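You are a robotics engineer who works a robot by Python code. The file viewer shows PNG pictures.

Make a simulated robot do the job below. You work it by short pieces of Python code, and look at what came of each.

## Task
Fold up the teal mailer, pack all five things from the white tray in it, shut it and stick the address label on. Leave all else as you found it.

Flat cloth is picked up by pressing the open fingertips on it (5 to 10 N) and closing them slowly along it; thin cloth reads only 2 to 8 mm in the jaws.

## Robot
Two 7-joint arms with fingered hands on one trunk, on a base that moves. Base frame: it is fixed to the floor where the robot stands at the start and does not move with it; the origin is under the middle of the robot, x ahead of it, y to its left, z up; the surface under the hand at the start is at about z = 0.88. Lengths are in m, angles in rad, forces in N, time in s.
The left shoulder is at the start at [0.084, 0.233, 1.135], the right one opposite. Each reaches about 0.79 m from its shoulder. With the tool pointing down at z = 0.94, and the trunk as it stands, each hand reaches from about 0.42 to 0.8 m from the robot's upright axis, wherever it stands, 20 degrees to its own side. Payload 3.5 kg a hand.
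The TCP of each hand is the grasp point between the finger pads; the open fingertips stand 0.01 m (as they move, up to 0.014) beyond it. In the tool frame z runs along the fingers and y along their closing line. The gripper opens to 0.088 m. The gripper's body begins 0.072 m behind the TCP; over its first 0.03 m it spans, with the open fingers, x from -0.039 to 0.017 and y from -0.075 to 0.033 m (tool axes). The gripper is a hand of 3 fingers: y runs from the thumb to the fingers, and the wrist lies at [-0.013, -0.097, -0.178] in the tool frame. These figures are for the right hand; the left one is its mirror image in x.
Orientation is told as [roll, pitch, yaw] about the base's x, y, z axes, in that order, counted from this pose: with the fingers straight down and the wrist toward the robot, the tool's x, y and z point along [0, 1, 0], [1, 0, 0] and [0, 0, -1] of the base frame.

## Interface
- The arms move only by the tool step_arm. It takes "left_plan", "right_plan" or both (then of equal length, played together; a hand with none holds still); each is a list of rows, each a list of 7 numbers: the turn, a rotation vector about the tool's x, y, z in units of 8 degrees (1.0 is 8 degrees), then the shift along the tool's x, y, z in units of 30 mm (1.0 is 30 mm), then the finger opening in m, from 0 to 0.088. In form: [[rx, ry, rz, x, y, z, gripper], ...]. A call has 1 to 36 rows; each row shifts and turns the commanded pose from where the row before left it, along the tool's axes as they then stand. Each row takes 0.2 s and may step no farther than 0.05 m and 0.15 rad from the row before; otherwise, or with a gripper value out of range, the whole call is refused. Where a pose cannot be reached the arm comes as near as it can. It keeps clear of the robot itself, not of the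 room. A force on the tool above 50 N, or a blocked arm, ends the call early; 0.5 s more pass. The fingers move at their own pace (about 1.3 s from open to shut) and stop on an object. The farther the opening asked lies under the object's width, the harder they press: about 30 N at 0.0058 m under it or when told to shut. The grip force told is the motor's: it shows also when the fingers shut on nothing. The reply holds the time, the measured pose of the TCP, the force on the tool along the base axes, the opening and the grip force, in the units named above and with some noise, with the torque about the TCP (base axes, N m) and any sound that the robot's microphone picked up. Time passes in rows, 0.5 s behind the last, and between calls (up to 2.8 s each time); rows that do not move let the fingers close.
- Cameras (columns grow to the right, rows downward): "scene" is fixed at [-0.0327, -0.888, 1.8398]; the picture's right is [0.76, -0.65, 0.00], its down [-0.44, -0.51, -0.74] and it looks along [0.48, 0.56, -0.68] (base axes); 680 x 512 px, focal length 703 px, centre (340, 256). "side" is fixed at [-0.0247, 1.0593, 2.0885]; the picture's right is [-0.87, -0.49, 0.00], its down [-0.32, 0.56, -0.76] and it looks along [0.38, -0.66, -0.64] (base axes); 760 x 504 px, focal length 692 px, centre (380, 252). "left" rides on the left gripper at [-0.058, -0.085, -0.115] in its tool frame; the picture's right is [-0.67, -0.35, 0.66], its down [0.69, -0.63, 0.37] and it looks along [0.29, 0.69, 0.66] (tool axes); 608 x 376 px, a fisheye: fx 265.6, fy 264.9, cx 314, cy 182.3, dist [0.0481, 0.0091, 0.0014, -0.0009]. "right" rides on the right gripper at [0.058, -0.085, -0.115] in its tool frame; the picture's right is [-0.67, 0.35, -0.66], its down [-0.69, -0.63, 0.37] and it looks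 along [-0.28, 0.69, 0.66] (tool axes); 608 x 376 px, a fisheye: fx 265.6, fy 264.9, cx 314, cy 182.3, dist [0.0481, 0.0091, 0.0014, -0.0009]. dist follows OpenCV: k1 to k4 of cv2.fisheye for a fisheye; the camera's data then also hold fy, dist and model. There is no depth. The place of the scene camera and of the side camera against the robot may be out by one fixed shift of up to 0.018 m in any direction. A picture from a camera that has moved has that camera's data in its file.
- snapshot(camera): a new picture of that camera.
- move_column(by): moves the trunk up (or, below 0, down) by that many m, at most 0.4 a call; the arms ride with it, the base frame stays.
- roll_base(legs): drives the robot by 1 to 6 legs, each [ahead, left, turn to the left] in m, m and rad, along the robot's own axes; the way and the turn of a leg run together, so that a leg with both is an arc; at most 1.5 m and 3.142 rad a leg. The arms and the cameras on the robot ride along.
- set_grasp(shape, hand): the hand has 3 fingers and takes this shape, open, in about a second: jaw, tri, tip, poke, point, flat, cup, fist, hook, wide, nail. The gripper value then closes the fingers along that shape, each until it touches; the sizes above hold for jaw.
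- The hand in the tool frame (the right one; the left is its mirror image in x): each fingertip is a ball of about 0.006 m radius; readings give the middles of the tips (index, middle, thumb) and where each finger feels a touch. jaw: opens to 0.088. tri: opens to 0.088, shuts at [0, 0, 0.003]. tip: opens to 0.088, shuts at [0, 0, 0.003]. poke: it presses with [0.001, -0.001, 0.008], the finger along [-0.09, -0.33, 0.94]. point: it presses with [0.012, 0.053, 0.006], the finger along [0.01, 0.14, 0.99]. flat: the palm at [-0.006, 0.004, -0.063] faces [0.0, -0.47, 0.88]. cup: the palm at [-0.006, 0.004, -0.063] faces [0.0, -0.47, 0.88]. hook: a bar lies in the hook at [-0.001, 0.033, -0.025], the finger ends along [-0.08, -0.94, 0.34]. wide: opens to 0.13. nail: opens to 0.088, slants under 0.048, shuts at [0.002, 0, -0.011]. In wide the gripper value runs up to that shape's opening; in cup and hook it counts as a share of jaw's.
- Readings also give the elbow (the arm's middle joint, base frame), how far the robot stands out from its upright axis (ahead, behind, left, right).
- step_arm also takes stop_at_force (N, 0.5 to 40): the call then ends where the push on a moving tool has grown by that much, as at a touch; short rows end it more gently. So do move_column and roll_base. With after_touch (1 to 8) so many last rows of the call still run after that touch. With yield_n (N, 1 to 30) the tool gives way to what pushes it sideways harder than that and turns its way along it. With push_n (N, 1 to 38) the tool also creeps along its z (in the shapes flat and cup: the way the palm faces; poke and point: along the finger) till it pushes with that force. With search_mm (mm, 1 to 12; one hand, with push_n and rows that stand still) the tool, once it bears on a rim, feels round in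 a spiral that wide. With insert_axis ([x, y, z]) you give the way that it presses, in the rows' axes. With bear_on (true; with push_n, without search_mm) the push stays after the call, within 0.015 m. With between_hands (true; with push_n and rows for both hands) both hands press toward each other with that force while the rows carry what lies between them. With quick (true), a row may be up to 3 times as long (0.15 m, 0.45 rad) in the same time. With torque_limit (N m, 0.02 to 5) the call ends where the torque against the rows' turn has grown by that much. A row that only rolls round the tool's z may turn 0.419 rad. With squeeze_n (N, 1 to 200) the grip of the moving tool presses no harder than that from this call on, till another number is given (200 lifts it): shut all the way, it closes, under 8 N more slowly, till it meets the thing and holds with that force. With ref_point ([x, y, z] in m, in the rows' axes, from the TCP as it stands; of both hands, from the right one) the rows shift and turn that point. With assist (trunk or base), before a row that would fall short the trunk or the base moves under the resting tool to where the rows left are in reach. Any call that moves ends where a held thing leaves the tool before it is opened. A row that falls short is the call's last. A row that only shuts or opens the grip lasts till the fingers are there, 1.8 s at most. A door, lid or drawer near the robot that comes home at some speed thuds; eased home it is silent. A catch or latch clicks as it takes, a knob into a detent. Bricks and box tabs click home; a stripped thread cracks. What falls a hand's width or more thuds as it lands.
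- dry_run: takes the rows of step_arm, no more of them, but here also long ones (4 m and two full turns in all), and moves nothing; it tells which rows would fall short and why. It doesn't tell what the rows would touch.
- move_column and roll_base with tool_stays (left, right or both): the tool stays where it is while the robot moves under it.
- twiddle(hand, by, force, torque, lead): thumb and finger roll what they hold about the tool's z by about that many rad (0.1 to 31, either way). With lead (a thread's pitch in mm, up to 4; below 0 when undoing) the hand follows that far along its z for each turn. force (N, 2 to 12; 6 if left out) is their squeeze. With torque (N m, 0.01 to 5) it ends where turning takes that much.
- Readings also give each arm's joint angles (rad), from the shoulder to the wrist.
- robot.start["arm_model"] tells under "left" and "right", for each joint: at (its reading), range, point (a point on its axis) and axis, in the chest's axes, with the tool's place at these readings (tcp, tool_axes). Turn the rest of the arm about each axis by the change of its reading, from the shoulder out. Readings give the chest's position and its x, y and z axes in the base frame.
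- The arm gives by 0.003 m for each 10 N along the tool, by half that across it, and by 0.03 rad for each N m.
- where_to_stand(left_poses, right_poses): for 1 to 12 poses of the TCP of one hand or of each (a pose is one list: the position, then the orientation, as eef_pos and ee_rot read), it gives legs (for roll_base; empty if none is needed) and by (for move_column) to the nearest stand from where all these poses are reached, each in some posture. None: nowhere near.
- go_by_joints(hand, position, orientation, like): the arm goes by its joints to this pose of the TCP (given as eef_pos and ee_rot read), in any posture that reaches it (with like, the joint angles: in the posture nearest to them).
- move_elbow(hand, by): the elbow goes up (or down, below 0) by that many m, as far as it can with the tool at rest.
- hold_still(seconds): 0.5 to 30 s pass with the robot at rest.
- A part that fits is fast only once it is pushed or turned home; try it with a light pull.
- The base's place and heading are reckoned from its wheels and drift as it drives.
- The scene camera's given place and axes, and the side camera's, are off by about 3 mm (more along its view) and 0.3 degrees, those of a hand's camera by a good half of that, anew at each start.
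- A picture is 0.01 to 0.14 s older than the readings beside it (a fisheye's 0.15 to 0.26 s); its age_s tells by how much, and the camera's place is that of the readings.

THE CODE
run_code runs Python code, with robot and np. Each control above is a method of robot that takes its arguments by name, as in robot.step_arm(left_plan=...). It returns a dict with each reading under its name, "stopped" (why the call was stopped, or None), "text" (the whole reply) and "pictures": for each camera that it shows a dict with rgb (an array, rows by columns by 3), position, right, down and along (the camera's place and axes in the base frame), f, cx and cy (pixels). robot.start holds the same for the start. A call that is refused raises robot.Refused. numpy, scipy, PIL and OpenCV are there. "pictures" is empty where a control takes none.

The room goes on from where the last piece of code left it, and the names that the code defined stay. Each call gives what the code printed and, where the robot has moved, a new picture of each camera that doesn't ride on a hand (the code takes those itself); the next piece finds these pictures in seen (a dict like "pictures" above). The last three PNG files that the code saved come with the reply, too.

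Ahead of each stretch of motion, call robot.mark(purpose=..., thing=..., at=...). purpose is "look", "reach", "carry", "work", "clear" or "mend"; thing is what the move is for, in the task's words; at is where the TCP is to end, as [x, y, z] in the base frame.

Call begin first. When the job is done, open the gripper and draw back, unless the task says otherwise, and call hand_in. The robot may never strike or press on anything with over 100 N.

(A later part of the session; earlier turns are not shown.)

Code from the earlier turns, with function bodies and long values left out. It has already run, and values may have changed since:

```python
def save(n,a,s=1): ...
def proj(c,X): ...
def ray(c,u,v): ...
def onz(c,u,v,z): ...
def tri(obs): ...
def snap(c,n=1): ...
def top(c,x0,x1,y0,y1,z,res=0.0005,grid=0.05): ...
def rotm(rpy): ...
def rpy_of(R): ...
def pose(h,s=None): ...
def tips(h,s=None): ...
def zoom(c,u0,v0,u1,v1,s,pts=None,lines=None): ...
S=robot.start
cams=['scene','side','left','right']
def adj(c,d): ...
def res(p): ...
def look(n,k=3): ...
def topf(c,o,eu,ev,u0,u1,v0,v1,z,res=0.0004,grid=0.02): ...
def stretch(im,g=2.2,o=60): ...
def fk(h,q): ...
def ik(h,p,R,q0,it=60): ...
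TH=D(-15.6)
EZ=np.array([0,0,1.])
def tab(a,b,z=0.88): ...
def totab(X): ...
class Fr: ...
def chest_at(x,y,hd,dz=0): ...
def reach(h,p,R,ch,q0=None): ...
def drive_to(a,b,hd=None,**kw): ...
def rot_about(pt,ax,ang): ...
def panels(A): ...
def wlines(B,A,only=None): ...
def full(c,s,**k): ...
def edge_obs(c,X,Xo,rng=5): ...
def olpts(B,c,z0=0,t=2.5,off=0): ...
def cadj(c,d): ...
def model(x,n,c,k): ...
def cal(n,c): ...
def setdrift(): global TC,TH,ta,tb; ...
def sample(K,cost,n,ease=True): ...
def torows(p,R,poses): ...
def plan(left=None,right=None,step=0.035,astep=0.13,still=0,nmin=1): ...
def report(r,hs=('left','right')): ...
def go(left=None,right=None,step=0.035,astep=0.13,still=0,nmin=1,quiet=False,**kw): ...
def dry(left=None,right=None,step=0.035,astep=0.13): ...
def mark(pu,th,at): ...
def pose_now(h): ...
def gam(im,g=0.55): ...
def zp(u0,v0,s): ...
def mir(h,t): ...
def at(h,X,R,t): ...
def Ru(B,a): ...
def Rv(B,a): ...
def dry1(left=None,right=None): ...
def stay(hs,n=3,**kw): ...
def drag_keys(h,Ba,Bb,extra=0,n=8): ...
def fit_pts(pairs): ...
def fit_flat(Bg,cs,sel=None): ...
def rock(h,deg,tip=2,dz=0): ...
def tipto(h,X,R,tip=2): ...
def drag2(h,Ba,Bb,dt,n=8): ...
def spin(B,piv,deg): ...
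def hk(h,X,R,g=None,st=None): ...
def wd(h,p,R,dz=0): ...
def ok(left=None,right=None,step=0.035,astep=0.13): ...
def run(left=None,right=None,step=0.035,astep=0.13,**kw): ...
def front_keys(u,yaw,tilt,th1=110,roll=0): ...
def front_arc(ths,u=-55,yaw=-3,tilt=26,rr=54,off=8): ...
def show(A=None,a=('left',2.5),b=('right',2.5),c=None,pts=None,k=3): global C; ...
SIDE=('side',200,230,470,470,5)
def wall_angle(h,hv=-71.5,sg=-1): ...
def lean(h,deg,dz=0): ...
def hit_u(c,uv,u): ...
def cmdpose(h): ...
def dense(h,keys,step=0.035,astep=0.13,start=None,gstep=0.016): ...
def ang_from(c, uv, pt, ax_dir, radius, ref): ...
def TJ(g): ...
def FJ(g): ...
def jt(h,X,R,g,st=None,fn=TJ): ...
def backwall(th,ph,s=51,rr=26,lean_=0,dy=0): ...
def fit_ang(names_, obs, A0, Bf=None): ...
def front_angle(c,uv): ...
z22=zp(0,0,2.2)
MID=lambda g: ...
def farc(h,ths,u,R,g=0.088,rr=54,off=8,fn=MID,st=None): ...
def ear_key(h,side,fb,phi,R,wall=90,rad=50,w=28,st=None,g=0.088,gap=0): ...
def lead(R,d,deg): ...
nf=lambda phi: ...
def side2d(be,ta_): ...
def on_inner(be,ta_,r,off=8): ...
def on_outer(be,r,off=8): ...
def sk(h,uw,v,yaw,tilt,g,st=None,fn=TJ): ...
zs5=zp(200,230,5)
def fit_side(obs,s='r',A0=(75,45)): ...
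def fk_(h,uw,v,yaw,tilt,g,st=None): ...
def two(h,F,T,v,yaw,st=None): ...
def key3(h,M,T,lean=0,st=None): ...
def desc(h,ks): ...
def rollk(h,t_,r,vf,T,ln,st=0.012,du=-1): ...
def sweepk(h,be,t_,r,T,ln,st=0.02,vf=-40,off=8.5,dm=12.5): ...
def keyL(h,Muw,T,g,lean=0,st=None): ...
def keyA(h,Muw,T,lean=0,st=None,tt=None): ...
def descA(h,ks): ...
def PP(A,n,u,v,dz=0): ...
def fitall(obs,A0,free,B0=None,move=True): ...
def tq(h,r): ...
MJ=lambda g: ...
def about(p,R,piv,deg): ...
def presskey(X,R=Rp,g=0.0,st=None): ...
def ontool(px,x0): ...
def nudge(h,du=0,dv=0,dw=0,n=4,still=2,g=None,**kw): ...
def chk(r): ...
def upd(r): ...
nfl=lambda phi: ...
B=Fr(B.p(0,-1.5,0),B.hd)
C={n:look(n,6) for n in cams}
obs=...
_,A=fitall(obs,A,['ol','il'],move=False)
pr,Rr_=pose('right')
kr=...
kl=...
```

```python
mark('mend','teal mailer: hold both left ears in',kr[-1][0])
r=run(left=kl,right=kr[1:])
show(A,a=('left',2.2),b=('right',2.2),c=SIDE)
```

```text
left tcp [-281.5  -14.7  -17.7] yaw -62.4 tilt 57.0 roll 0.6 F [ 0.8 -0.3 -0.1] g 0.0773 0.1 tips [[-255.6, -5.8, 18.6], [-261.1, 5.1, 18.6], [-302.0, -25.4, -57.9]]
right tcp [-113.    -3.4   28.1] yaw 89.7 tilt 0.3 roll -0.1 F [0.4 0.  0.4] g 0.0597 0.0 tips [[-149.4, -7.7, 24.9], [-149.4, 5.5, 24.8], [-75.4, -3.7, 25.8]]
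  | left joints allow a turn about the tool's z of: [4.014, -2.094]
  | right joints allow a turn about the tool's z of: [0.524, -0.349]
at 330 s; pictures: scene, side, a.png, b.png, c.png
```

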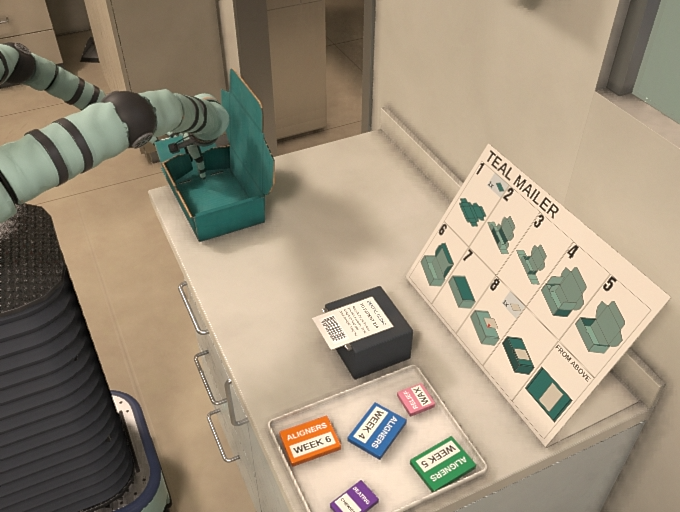

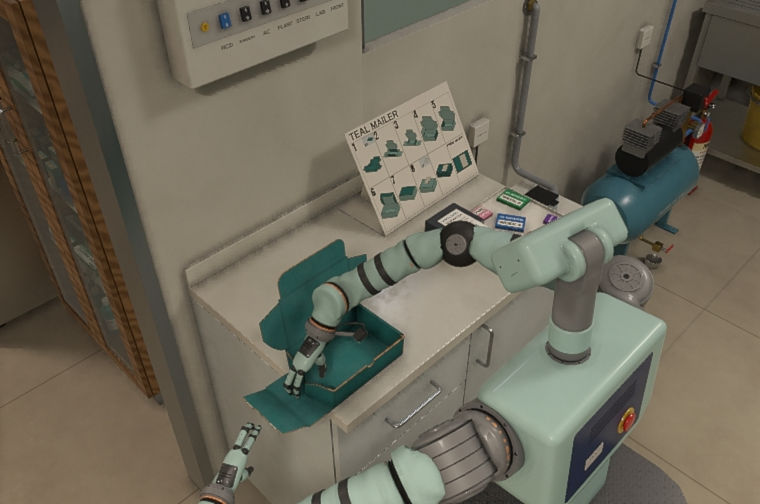

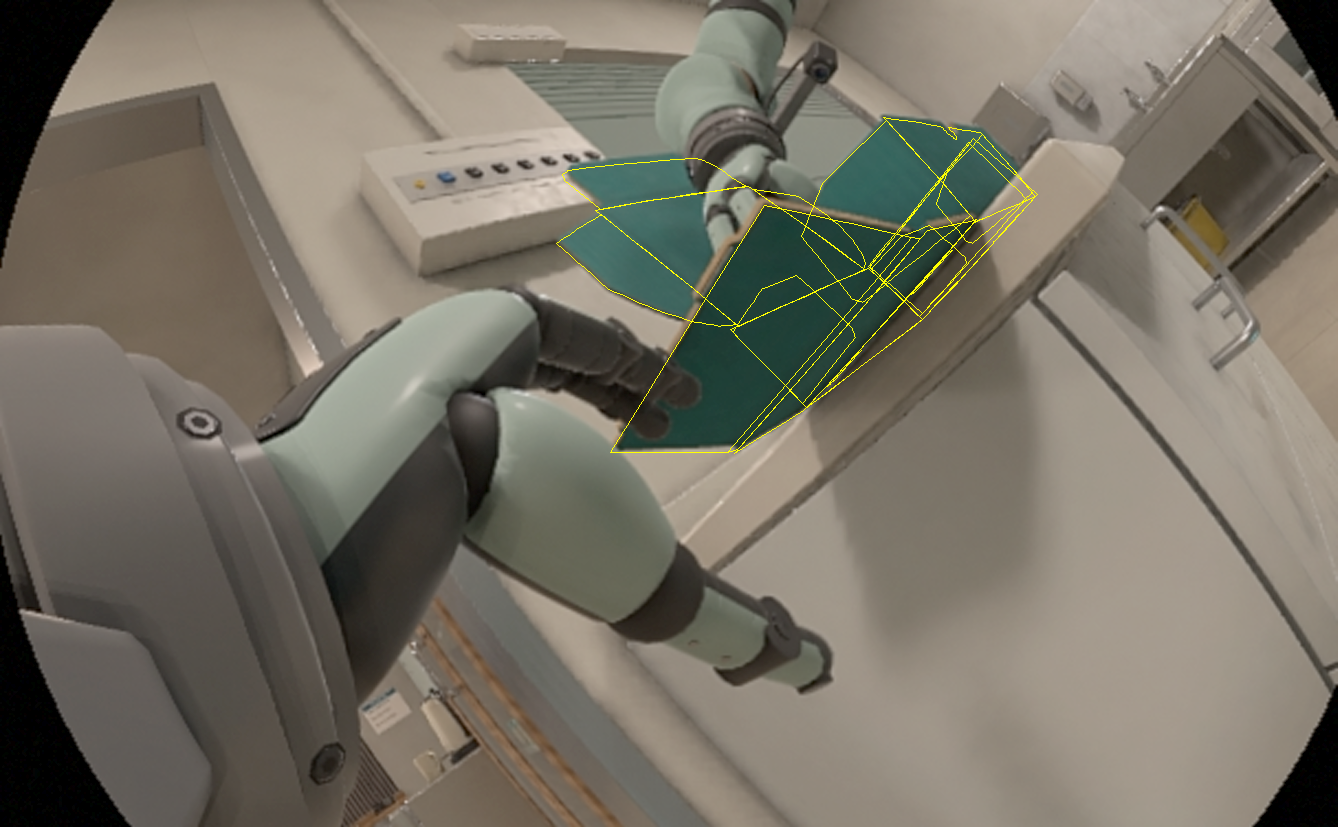

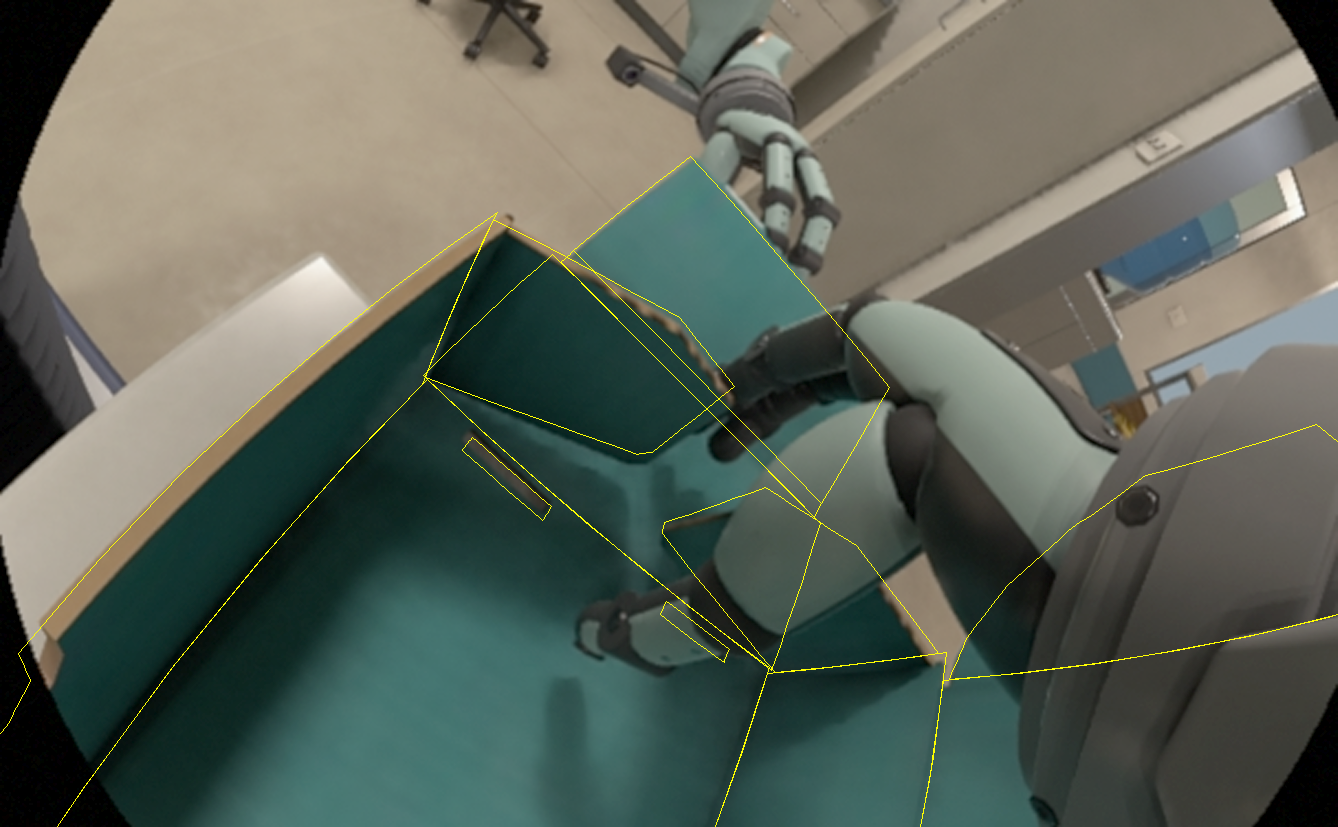

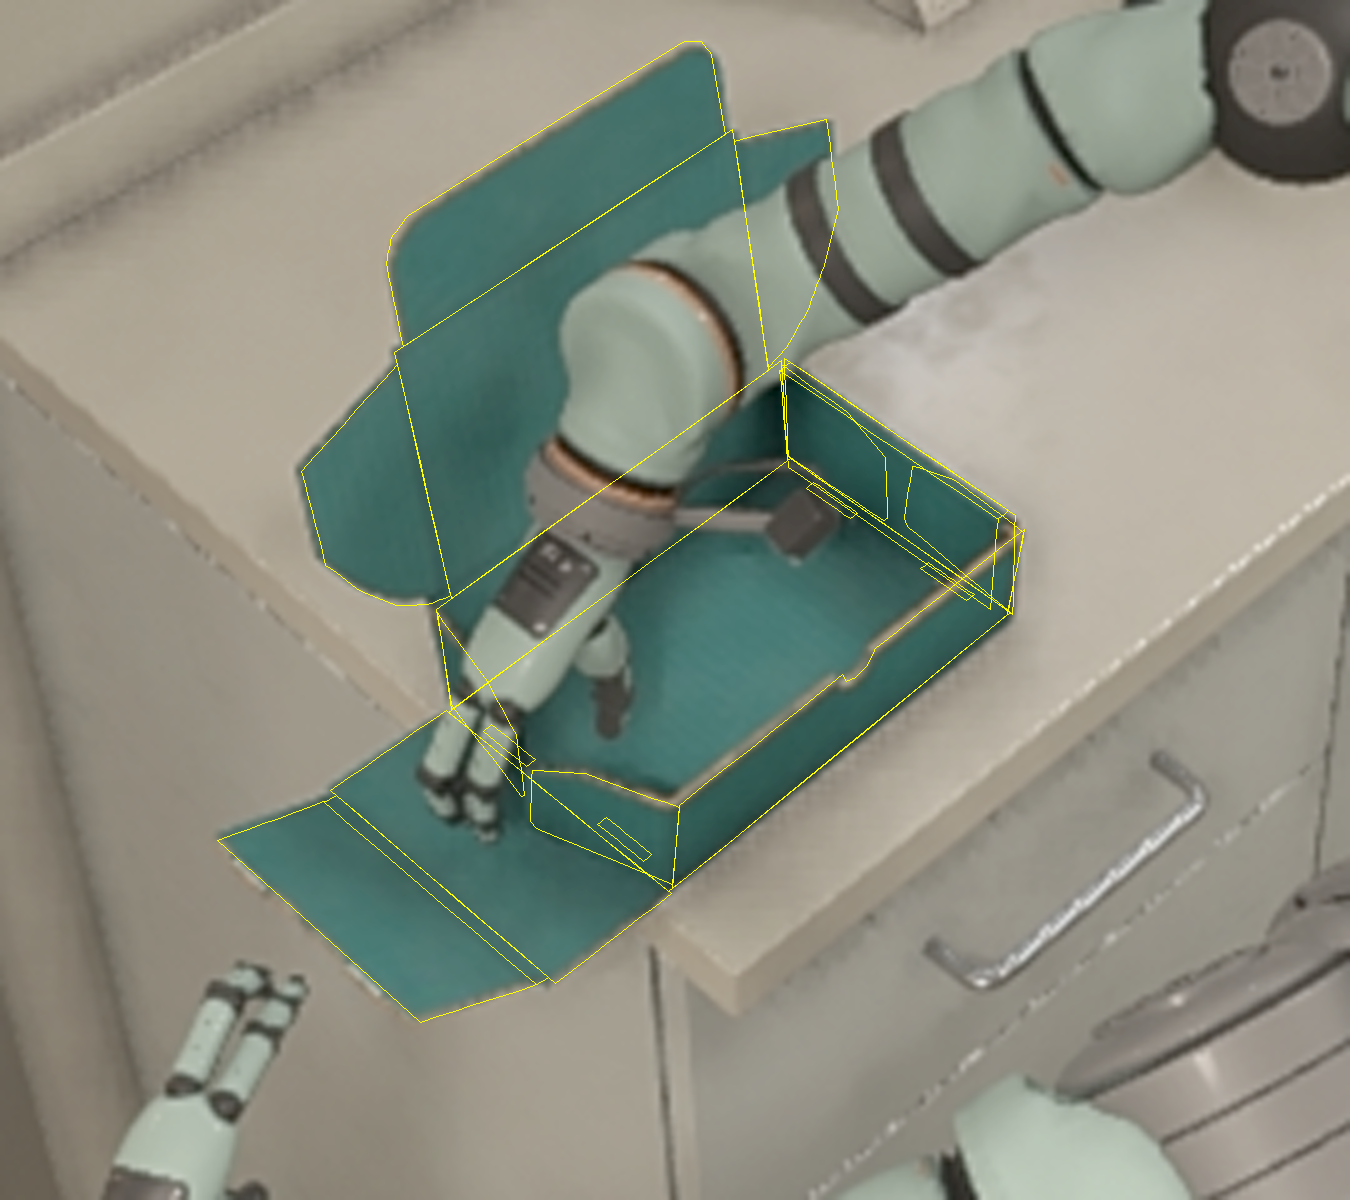

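```python
def thumbkey(h,u,v,w,yaw,tilt,g,st=None):
    R=B.R(yaw,tilt); T=np.array([0,-(g/2+0.006),0.003-0.002*(g>0.08)])
    k=(B.p(u,v,w)-R@T,R,g); return k if st is None else k+(st,)
ka=[thumbkey('right',-45,-4,16,90,6,0.086,0.012),thumbkey('right',-43,-4,5.5,90,7,0.086,0.006)]
desc('right',ka)
mark('mend','teal mailer: hold both left ears in',ka[-1][0])
r=run(right=ka,still=1)
T0=B.inv(tips('right')[2]); print(T0)
kb=[thumbkey('right',T0[0],T0[1],5,90,7.5,0.064,0.006),thumbkey('right',T0[0],T0[1],4.5,90,9,0.043,0.006)]
r=run(right=kb,still=2)
A.update(efl=100,ebl=100)
show(A,a=('left',2.2),b=('right',2.2),c=SIDE)
```

```text
[-143.    5.   24.] [-45.  -4.  14.] g 0.086 yaw 90 tilt 6 roll 0 wd 0.545
[-141.    5.   15.] [-43.  -4.   4.] g 0.086 yaw 90 tilt 7 roll 0 wd 0.545
right tcp [-91.8  -4.3  15.5] yaw 89.9 tilt 6.5 roll -0.1 F [-1.7  1.2  6.3] g 0.0804 0.2 tips [[-140.7, -9.3, 18.5], [-141.7, 4.2, 18.6], [-42.2, -3.1, 8.9]]
  | right_touch: [[0.0128, 0.0364, -0.0348], -, [0.0009, -0.0544, 0.0056]]
  | right joints allow a turn about the tool's z of: [0.873, -0.349]
[-42.1932  -3.1399   8.8696]
STOPPED: stopped in row 7 (right hand): the held thing left the tool; the commanded pose is now the measured one
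right tcp [-70.1  -5.3  15.1] yaw 90.1 tilt 8.8 roll 0.0 F [-5.  -1.1  9.8] g 0.0373 0.1 tips [[-97.2, -9.9, 16.0], [-97.7, 4.4, 16.1], [-51.0, -6.4, 11.6]]
  | left_mean force: [-0.25, 0.24, 0.14]
  | right_mean force: [1.82, -2.14, 10.22]
  | right_touch: [-, -, [0.0045, -0.0213, 0.0087]]
  | right joints allow a turn about the tool's z of: [1.222, -0.524]
  | stopped in row 7 (right hand): the held thing left the tool; the commanded pose is now the measured one
at 334 s; pictures: scene, side, a.png, b.png, c.png
```

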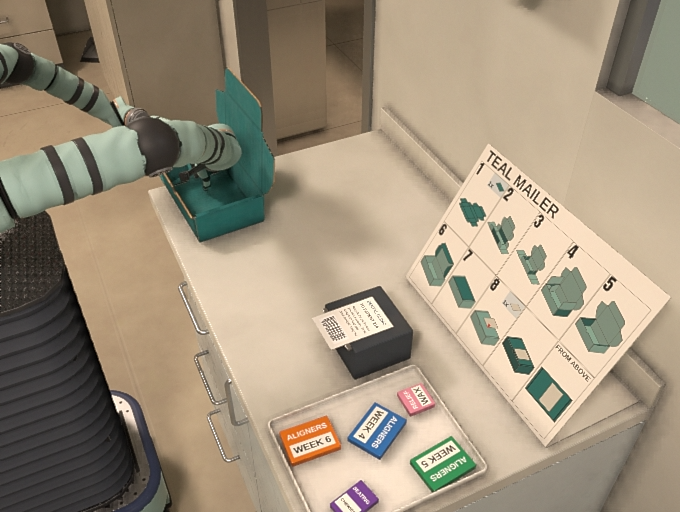

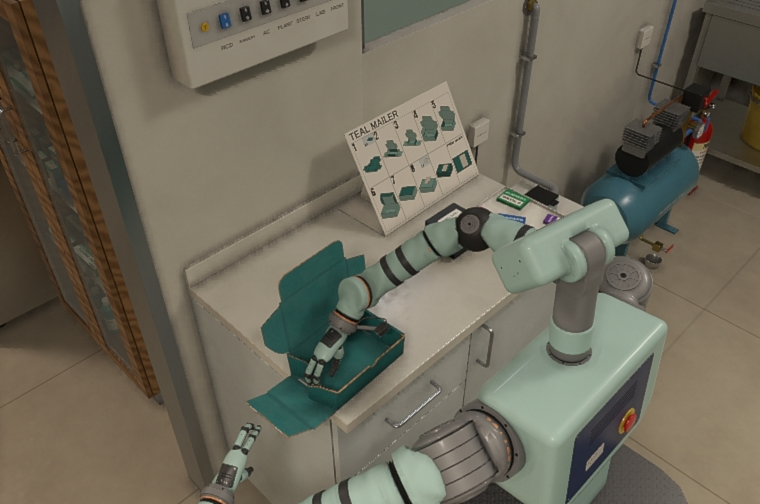

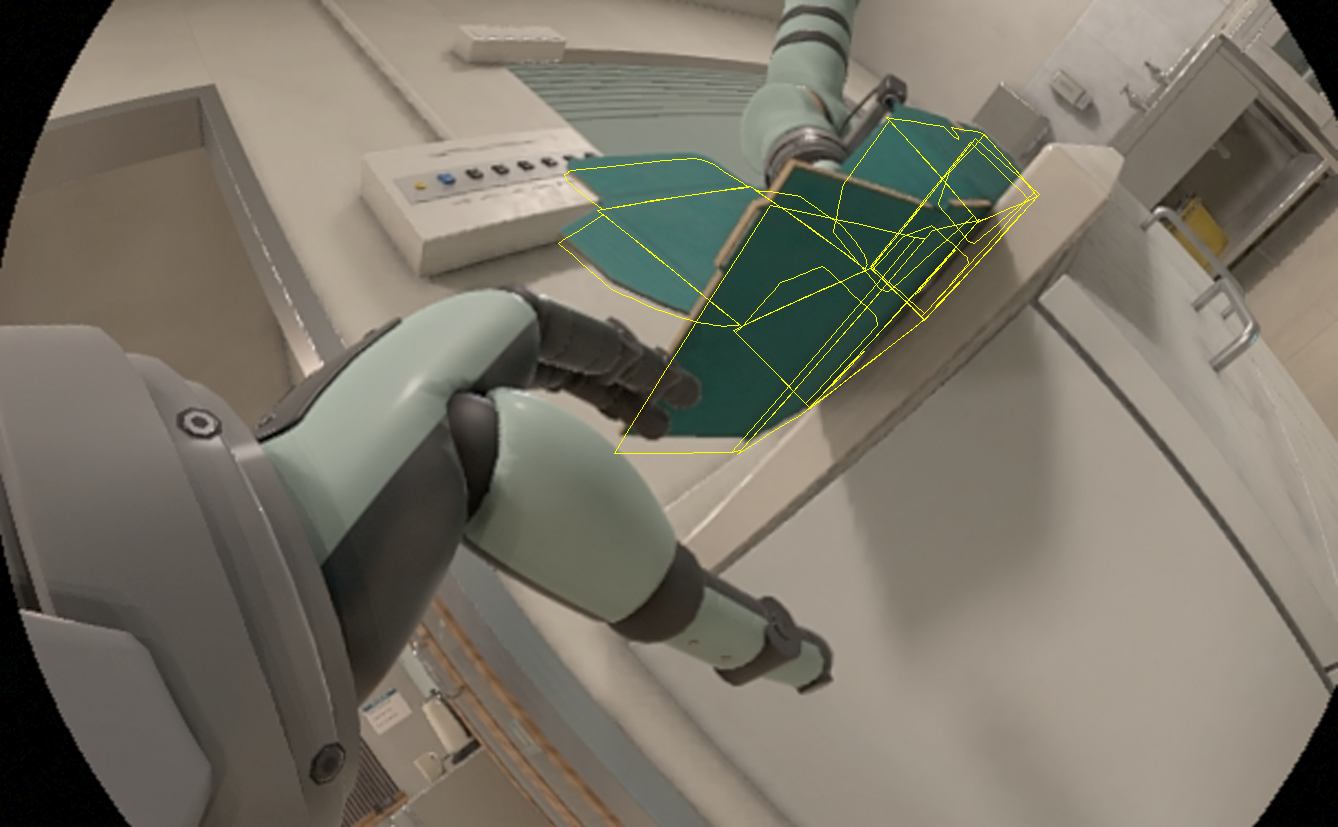

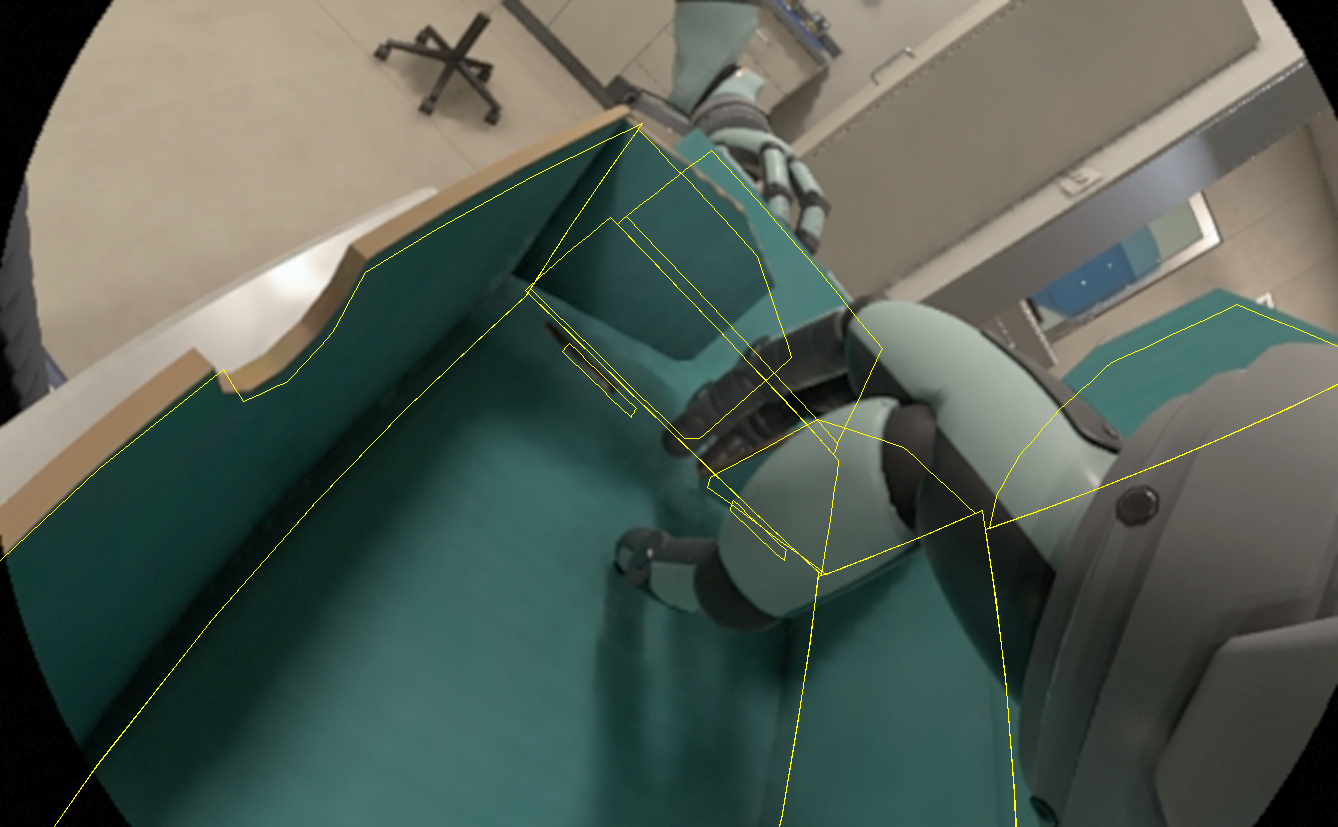

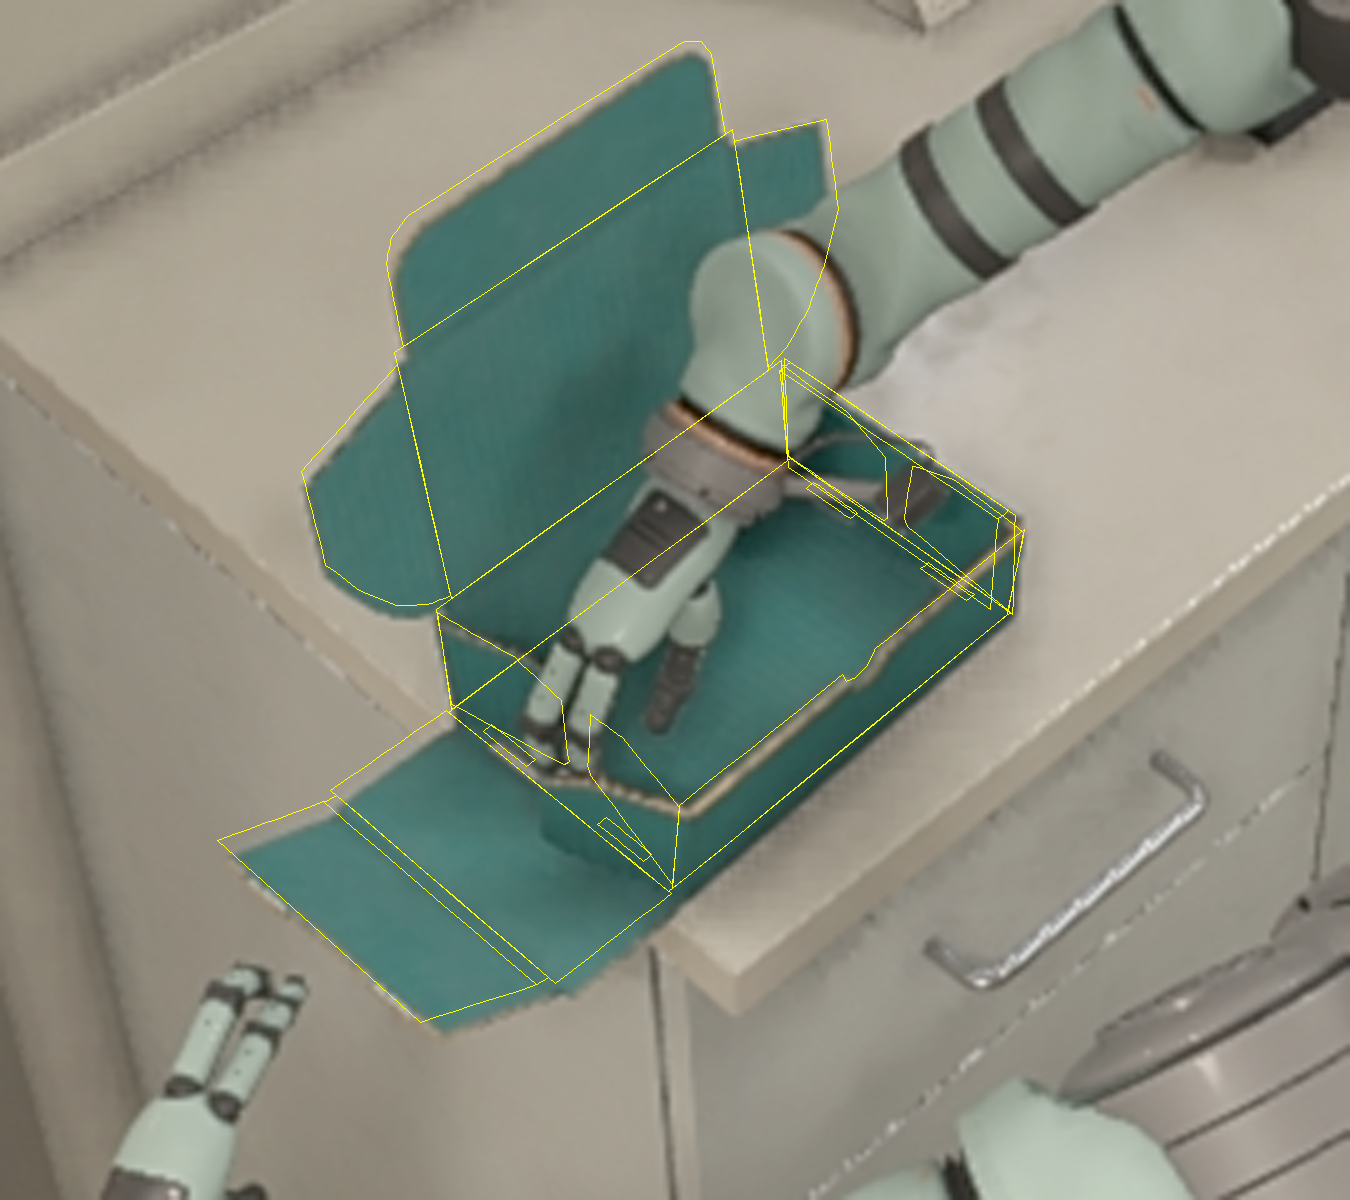

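```python
A.update(efl=69,ebl=103)
obs=[(C['right'],z22(513,272),('floor',-105,-70,0)),(C['right'],z22(626,110),('F',-106,-136,-1.5)),(C['right'],z22(773,287),('efl',-173,-118,0)),(C['right'],z22(350,246),('F',-10,-136,-3)),
(C['left'],z22(797,166),('il',-243.5,-65.5,-3)),(C['left'],z22(897,106),('F',-106,-136,-3)),
(C['side'],zs5(442,1034),('il',-243.5,-65.5,-1.5)),(C['side'],zs5(230,860),('il',-243.5,65.5,-1.5)),(C['side'],zs5(1023,530),('F',106,-136,-1.5)),(C['side'],zs5(688,815),('F',-106,-136,-1.5)),(C['side'],zs5(568,995),('ol',-174,-73,-1.5)),(C['side'],zs5(820,122),('flr',153,250,-1.5)),(C['side'],zs5(307,484),('fll',-153,250,-1.5))]
Bn,A=fitall(obs,A,['F','L','ol','il','efl']); B=Bn; print(totab(B.o),np.degrees(B.hd-TH)); report(S)
save('a.png',gam(full(C['right'],2.2,lines=wlines(B,A)),0.7)); save('b.png',gam(full(C['left'],2.2,lines=wlines(B,A)),0.7))
```

```text
shift [-3.4 -5.6  1.9] {'F': np.float64(86.8), 'L': np.float64(-5.5), 'ol': np.float64(0.8), 'il': np.float64(31.4), 'efl': np.float64(70.5)} res [[-2.6, 2.8], [1.7, -1.9], [-0.0, 0.0], [-0.4, -0.1], [-1.3, 0.5], [-1.6, -0.3], [0.4, 0.8], [0.0, 0.2], [-0.7, -0.6], [-0.2, -0.6], [0.9, 2.2], [-0.8, 0.6], [-0.4, 1.5]]
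[0.107 0.119 0.88 ] 3.649275297527158
STOPPED: stopped in row 7 (right hand): the held thing left the tool; the commanded pose is now the measured one
left tcp [-279.1   -0.9  -16.3] yaw -64.4 tilt 57.0 roll 0.6 F [ 0.4 -0.2  0.2] g 0.0773 0.1 tips [[-252.9, 7.1, 20.0], [-258.0, 18.2, 20.0], [-299.9, -10.9, -56.5]]
right tcp [-66.6   2.5  15.1] yaw 88.2 tilt 8.8 roll 0.0 F [-5.  -0.9  9.8] g 0.0373 0.1 tips [[-93.8, -1.1, 16.0], [-93.9, 13.2, 16.1], [-47.6, 0.8, 11.6]]
  | left_mean force: [-0.25, 0.24, 0.14]
  | right_mean force: [1.82, -2.14, 10.22]
  | right_touch: [-, -, [0.0045, -0.0213, 0.0087]]
  | right joints allow a turn about the tool's z of: [1.222, -0.524]
  | stopped in row 7 (right hand): the held thing left the tool; the commanded pose is now the measured one
at 334 s; pictures: a.png, b.png
```

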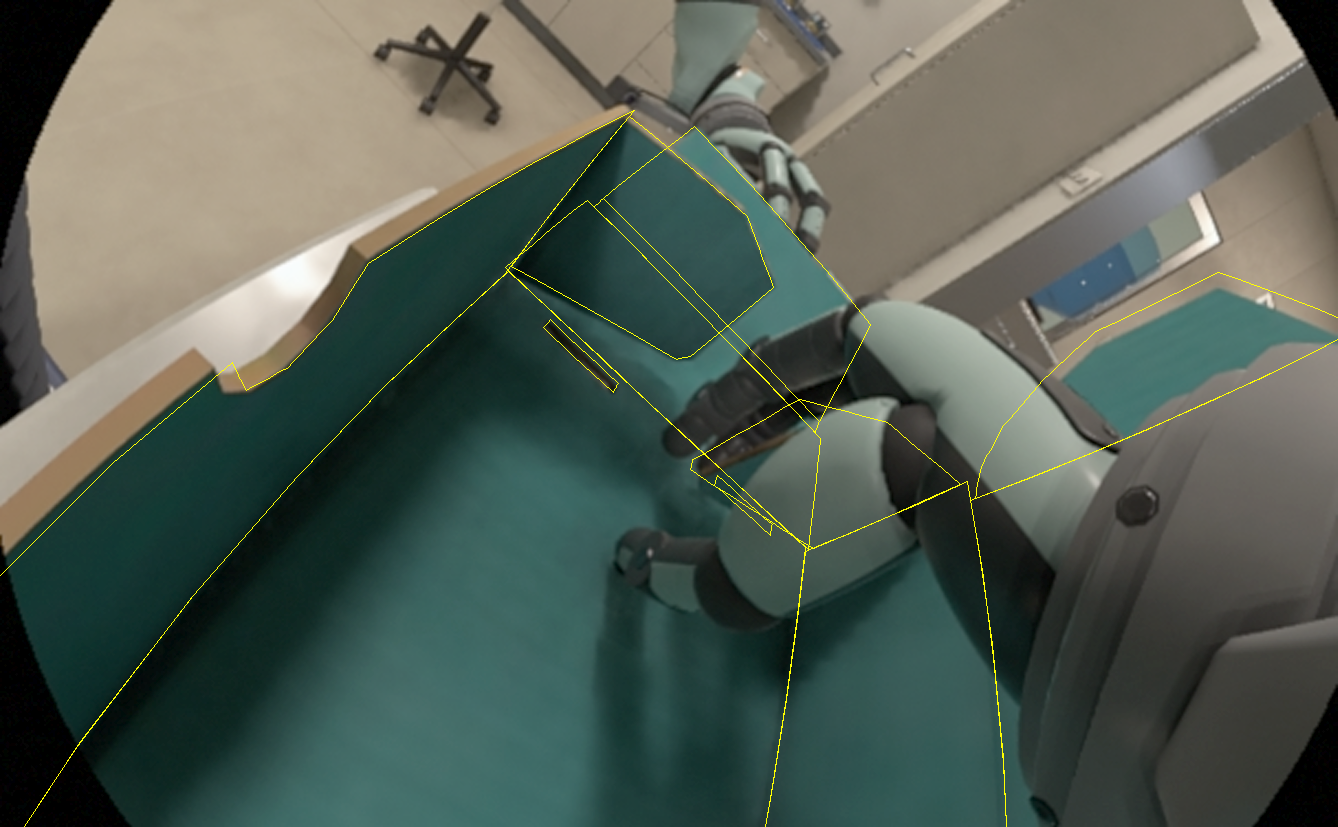

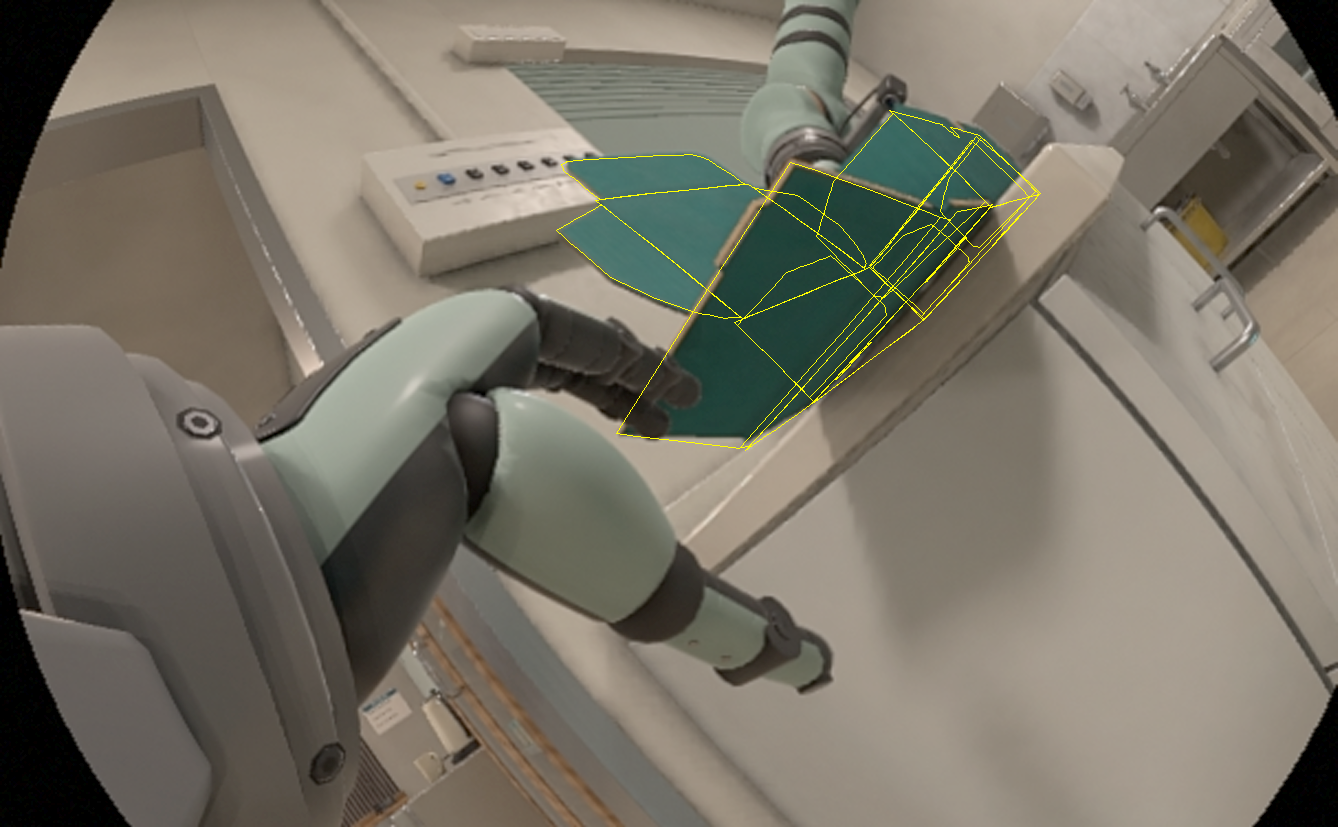

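```python
k1=[fk_('left',(236,16),4,63,57,0.078,0.02),fk_('left',on_inner(2,34,38,9),2,65,57,0.078,0.014),fk_('left',on_inner(9,42,38,8),1,67,57,0.078,0.014),fk_('left',on_inner(20,50,38,8),0,69,57,0.076,0.014)]
desc('left',k1)
mark('work','teal mailer: left side wall up',k1[-1][0])
r=run(left=k1,still=2); report(r,['right'])
A.update(ol=20,il=50)
show(A,a=('left',2.2),b=('right',2.2),c=SIDE)
```

```text
[-239.   10.   16.] [-279.  -20.  -59.] g 0.078 yaw -63 tilt 57 roll -0 wd 0.535
[-220.    8.   21.] [-260.  -21.  -54.] g 0.078 yaw -65 tilt 57 roll 0 wd 0.528
[-212.    7.   40.] [-254.  -20.  -36.] g 0.078 yaw -67 tilt 57 roll 0 wd 0.519
[-198.    7.   62.] [-240.  -19.  -12.] g 0.076 yaw -69 tilt 57 roll 0 wd 0.506
STOPPED: stopped in row 1 (right hand): the held thing left the tool; the commanded pose is now the measured one
left tcp [-277.9    0.8  -17.3] yaw -64.4 tilt 57.0 roll 0.6 F [-0.  -0.8  0.5] g 0.0773 0.1 tips [[-251.7, 8.9, 19.0], [-256.8, 19.9, 19.0], [-298.7, -9.1, -57.5]]
  | right_touch: [-, -, [0.003, -0.0412, 0.0089]]
  | left joints allow a turn about the tool's z of: [4.014, -2.094]
  | stopped in row 1 (right hand): the held thing left the tool; the commanded pose is now the measured one
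STOPPED: stopped in row 1 (right hand): the held thing left the tool; the commanded pose is now the measured one
right tcp [-67.6   2.2  17.9] yaw 88.1 tilt 8.6 roll 0.2 F [-4.1 -0.3  8.5] g 0.053 0.1 tips [[-94.8, -1.4, 18.7], [-94.8, 12.9, 18.8], [-33.0, 1.3, 9.1]]
  | right_touch: [-, -, [0.003, -0.0412, 0.0089]]
  | left joints allow a turn about the tool's z of: [4.014, -2.094]
  | stopped in row 1 (right hand): the held thing left the tool; the commanded pose is now the measured one
at 335 s; pictures: scene, side, a.png, b.png, c.png
```

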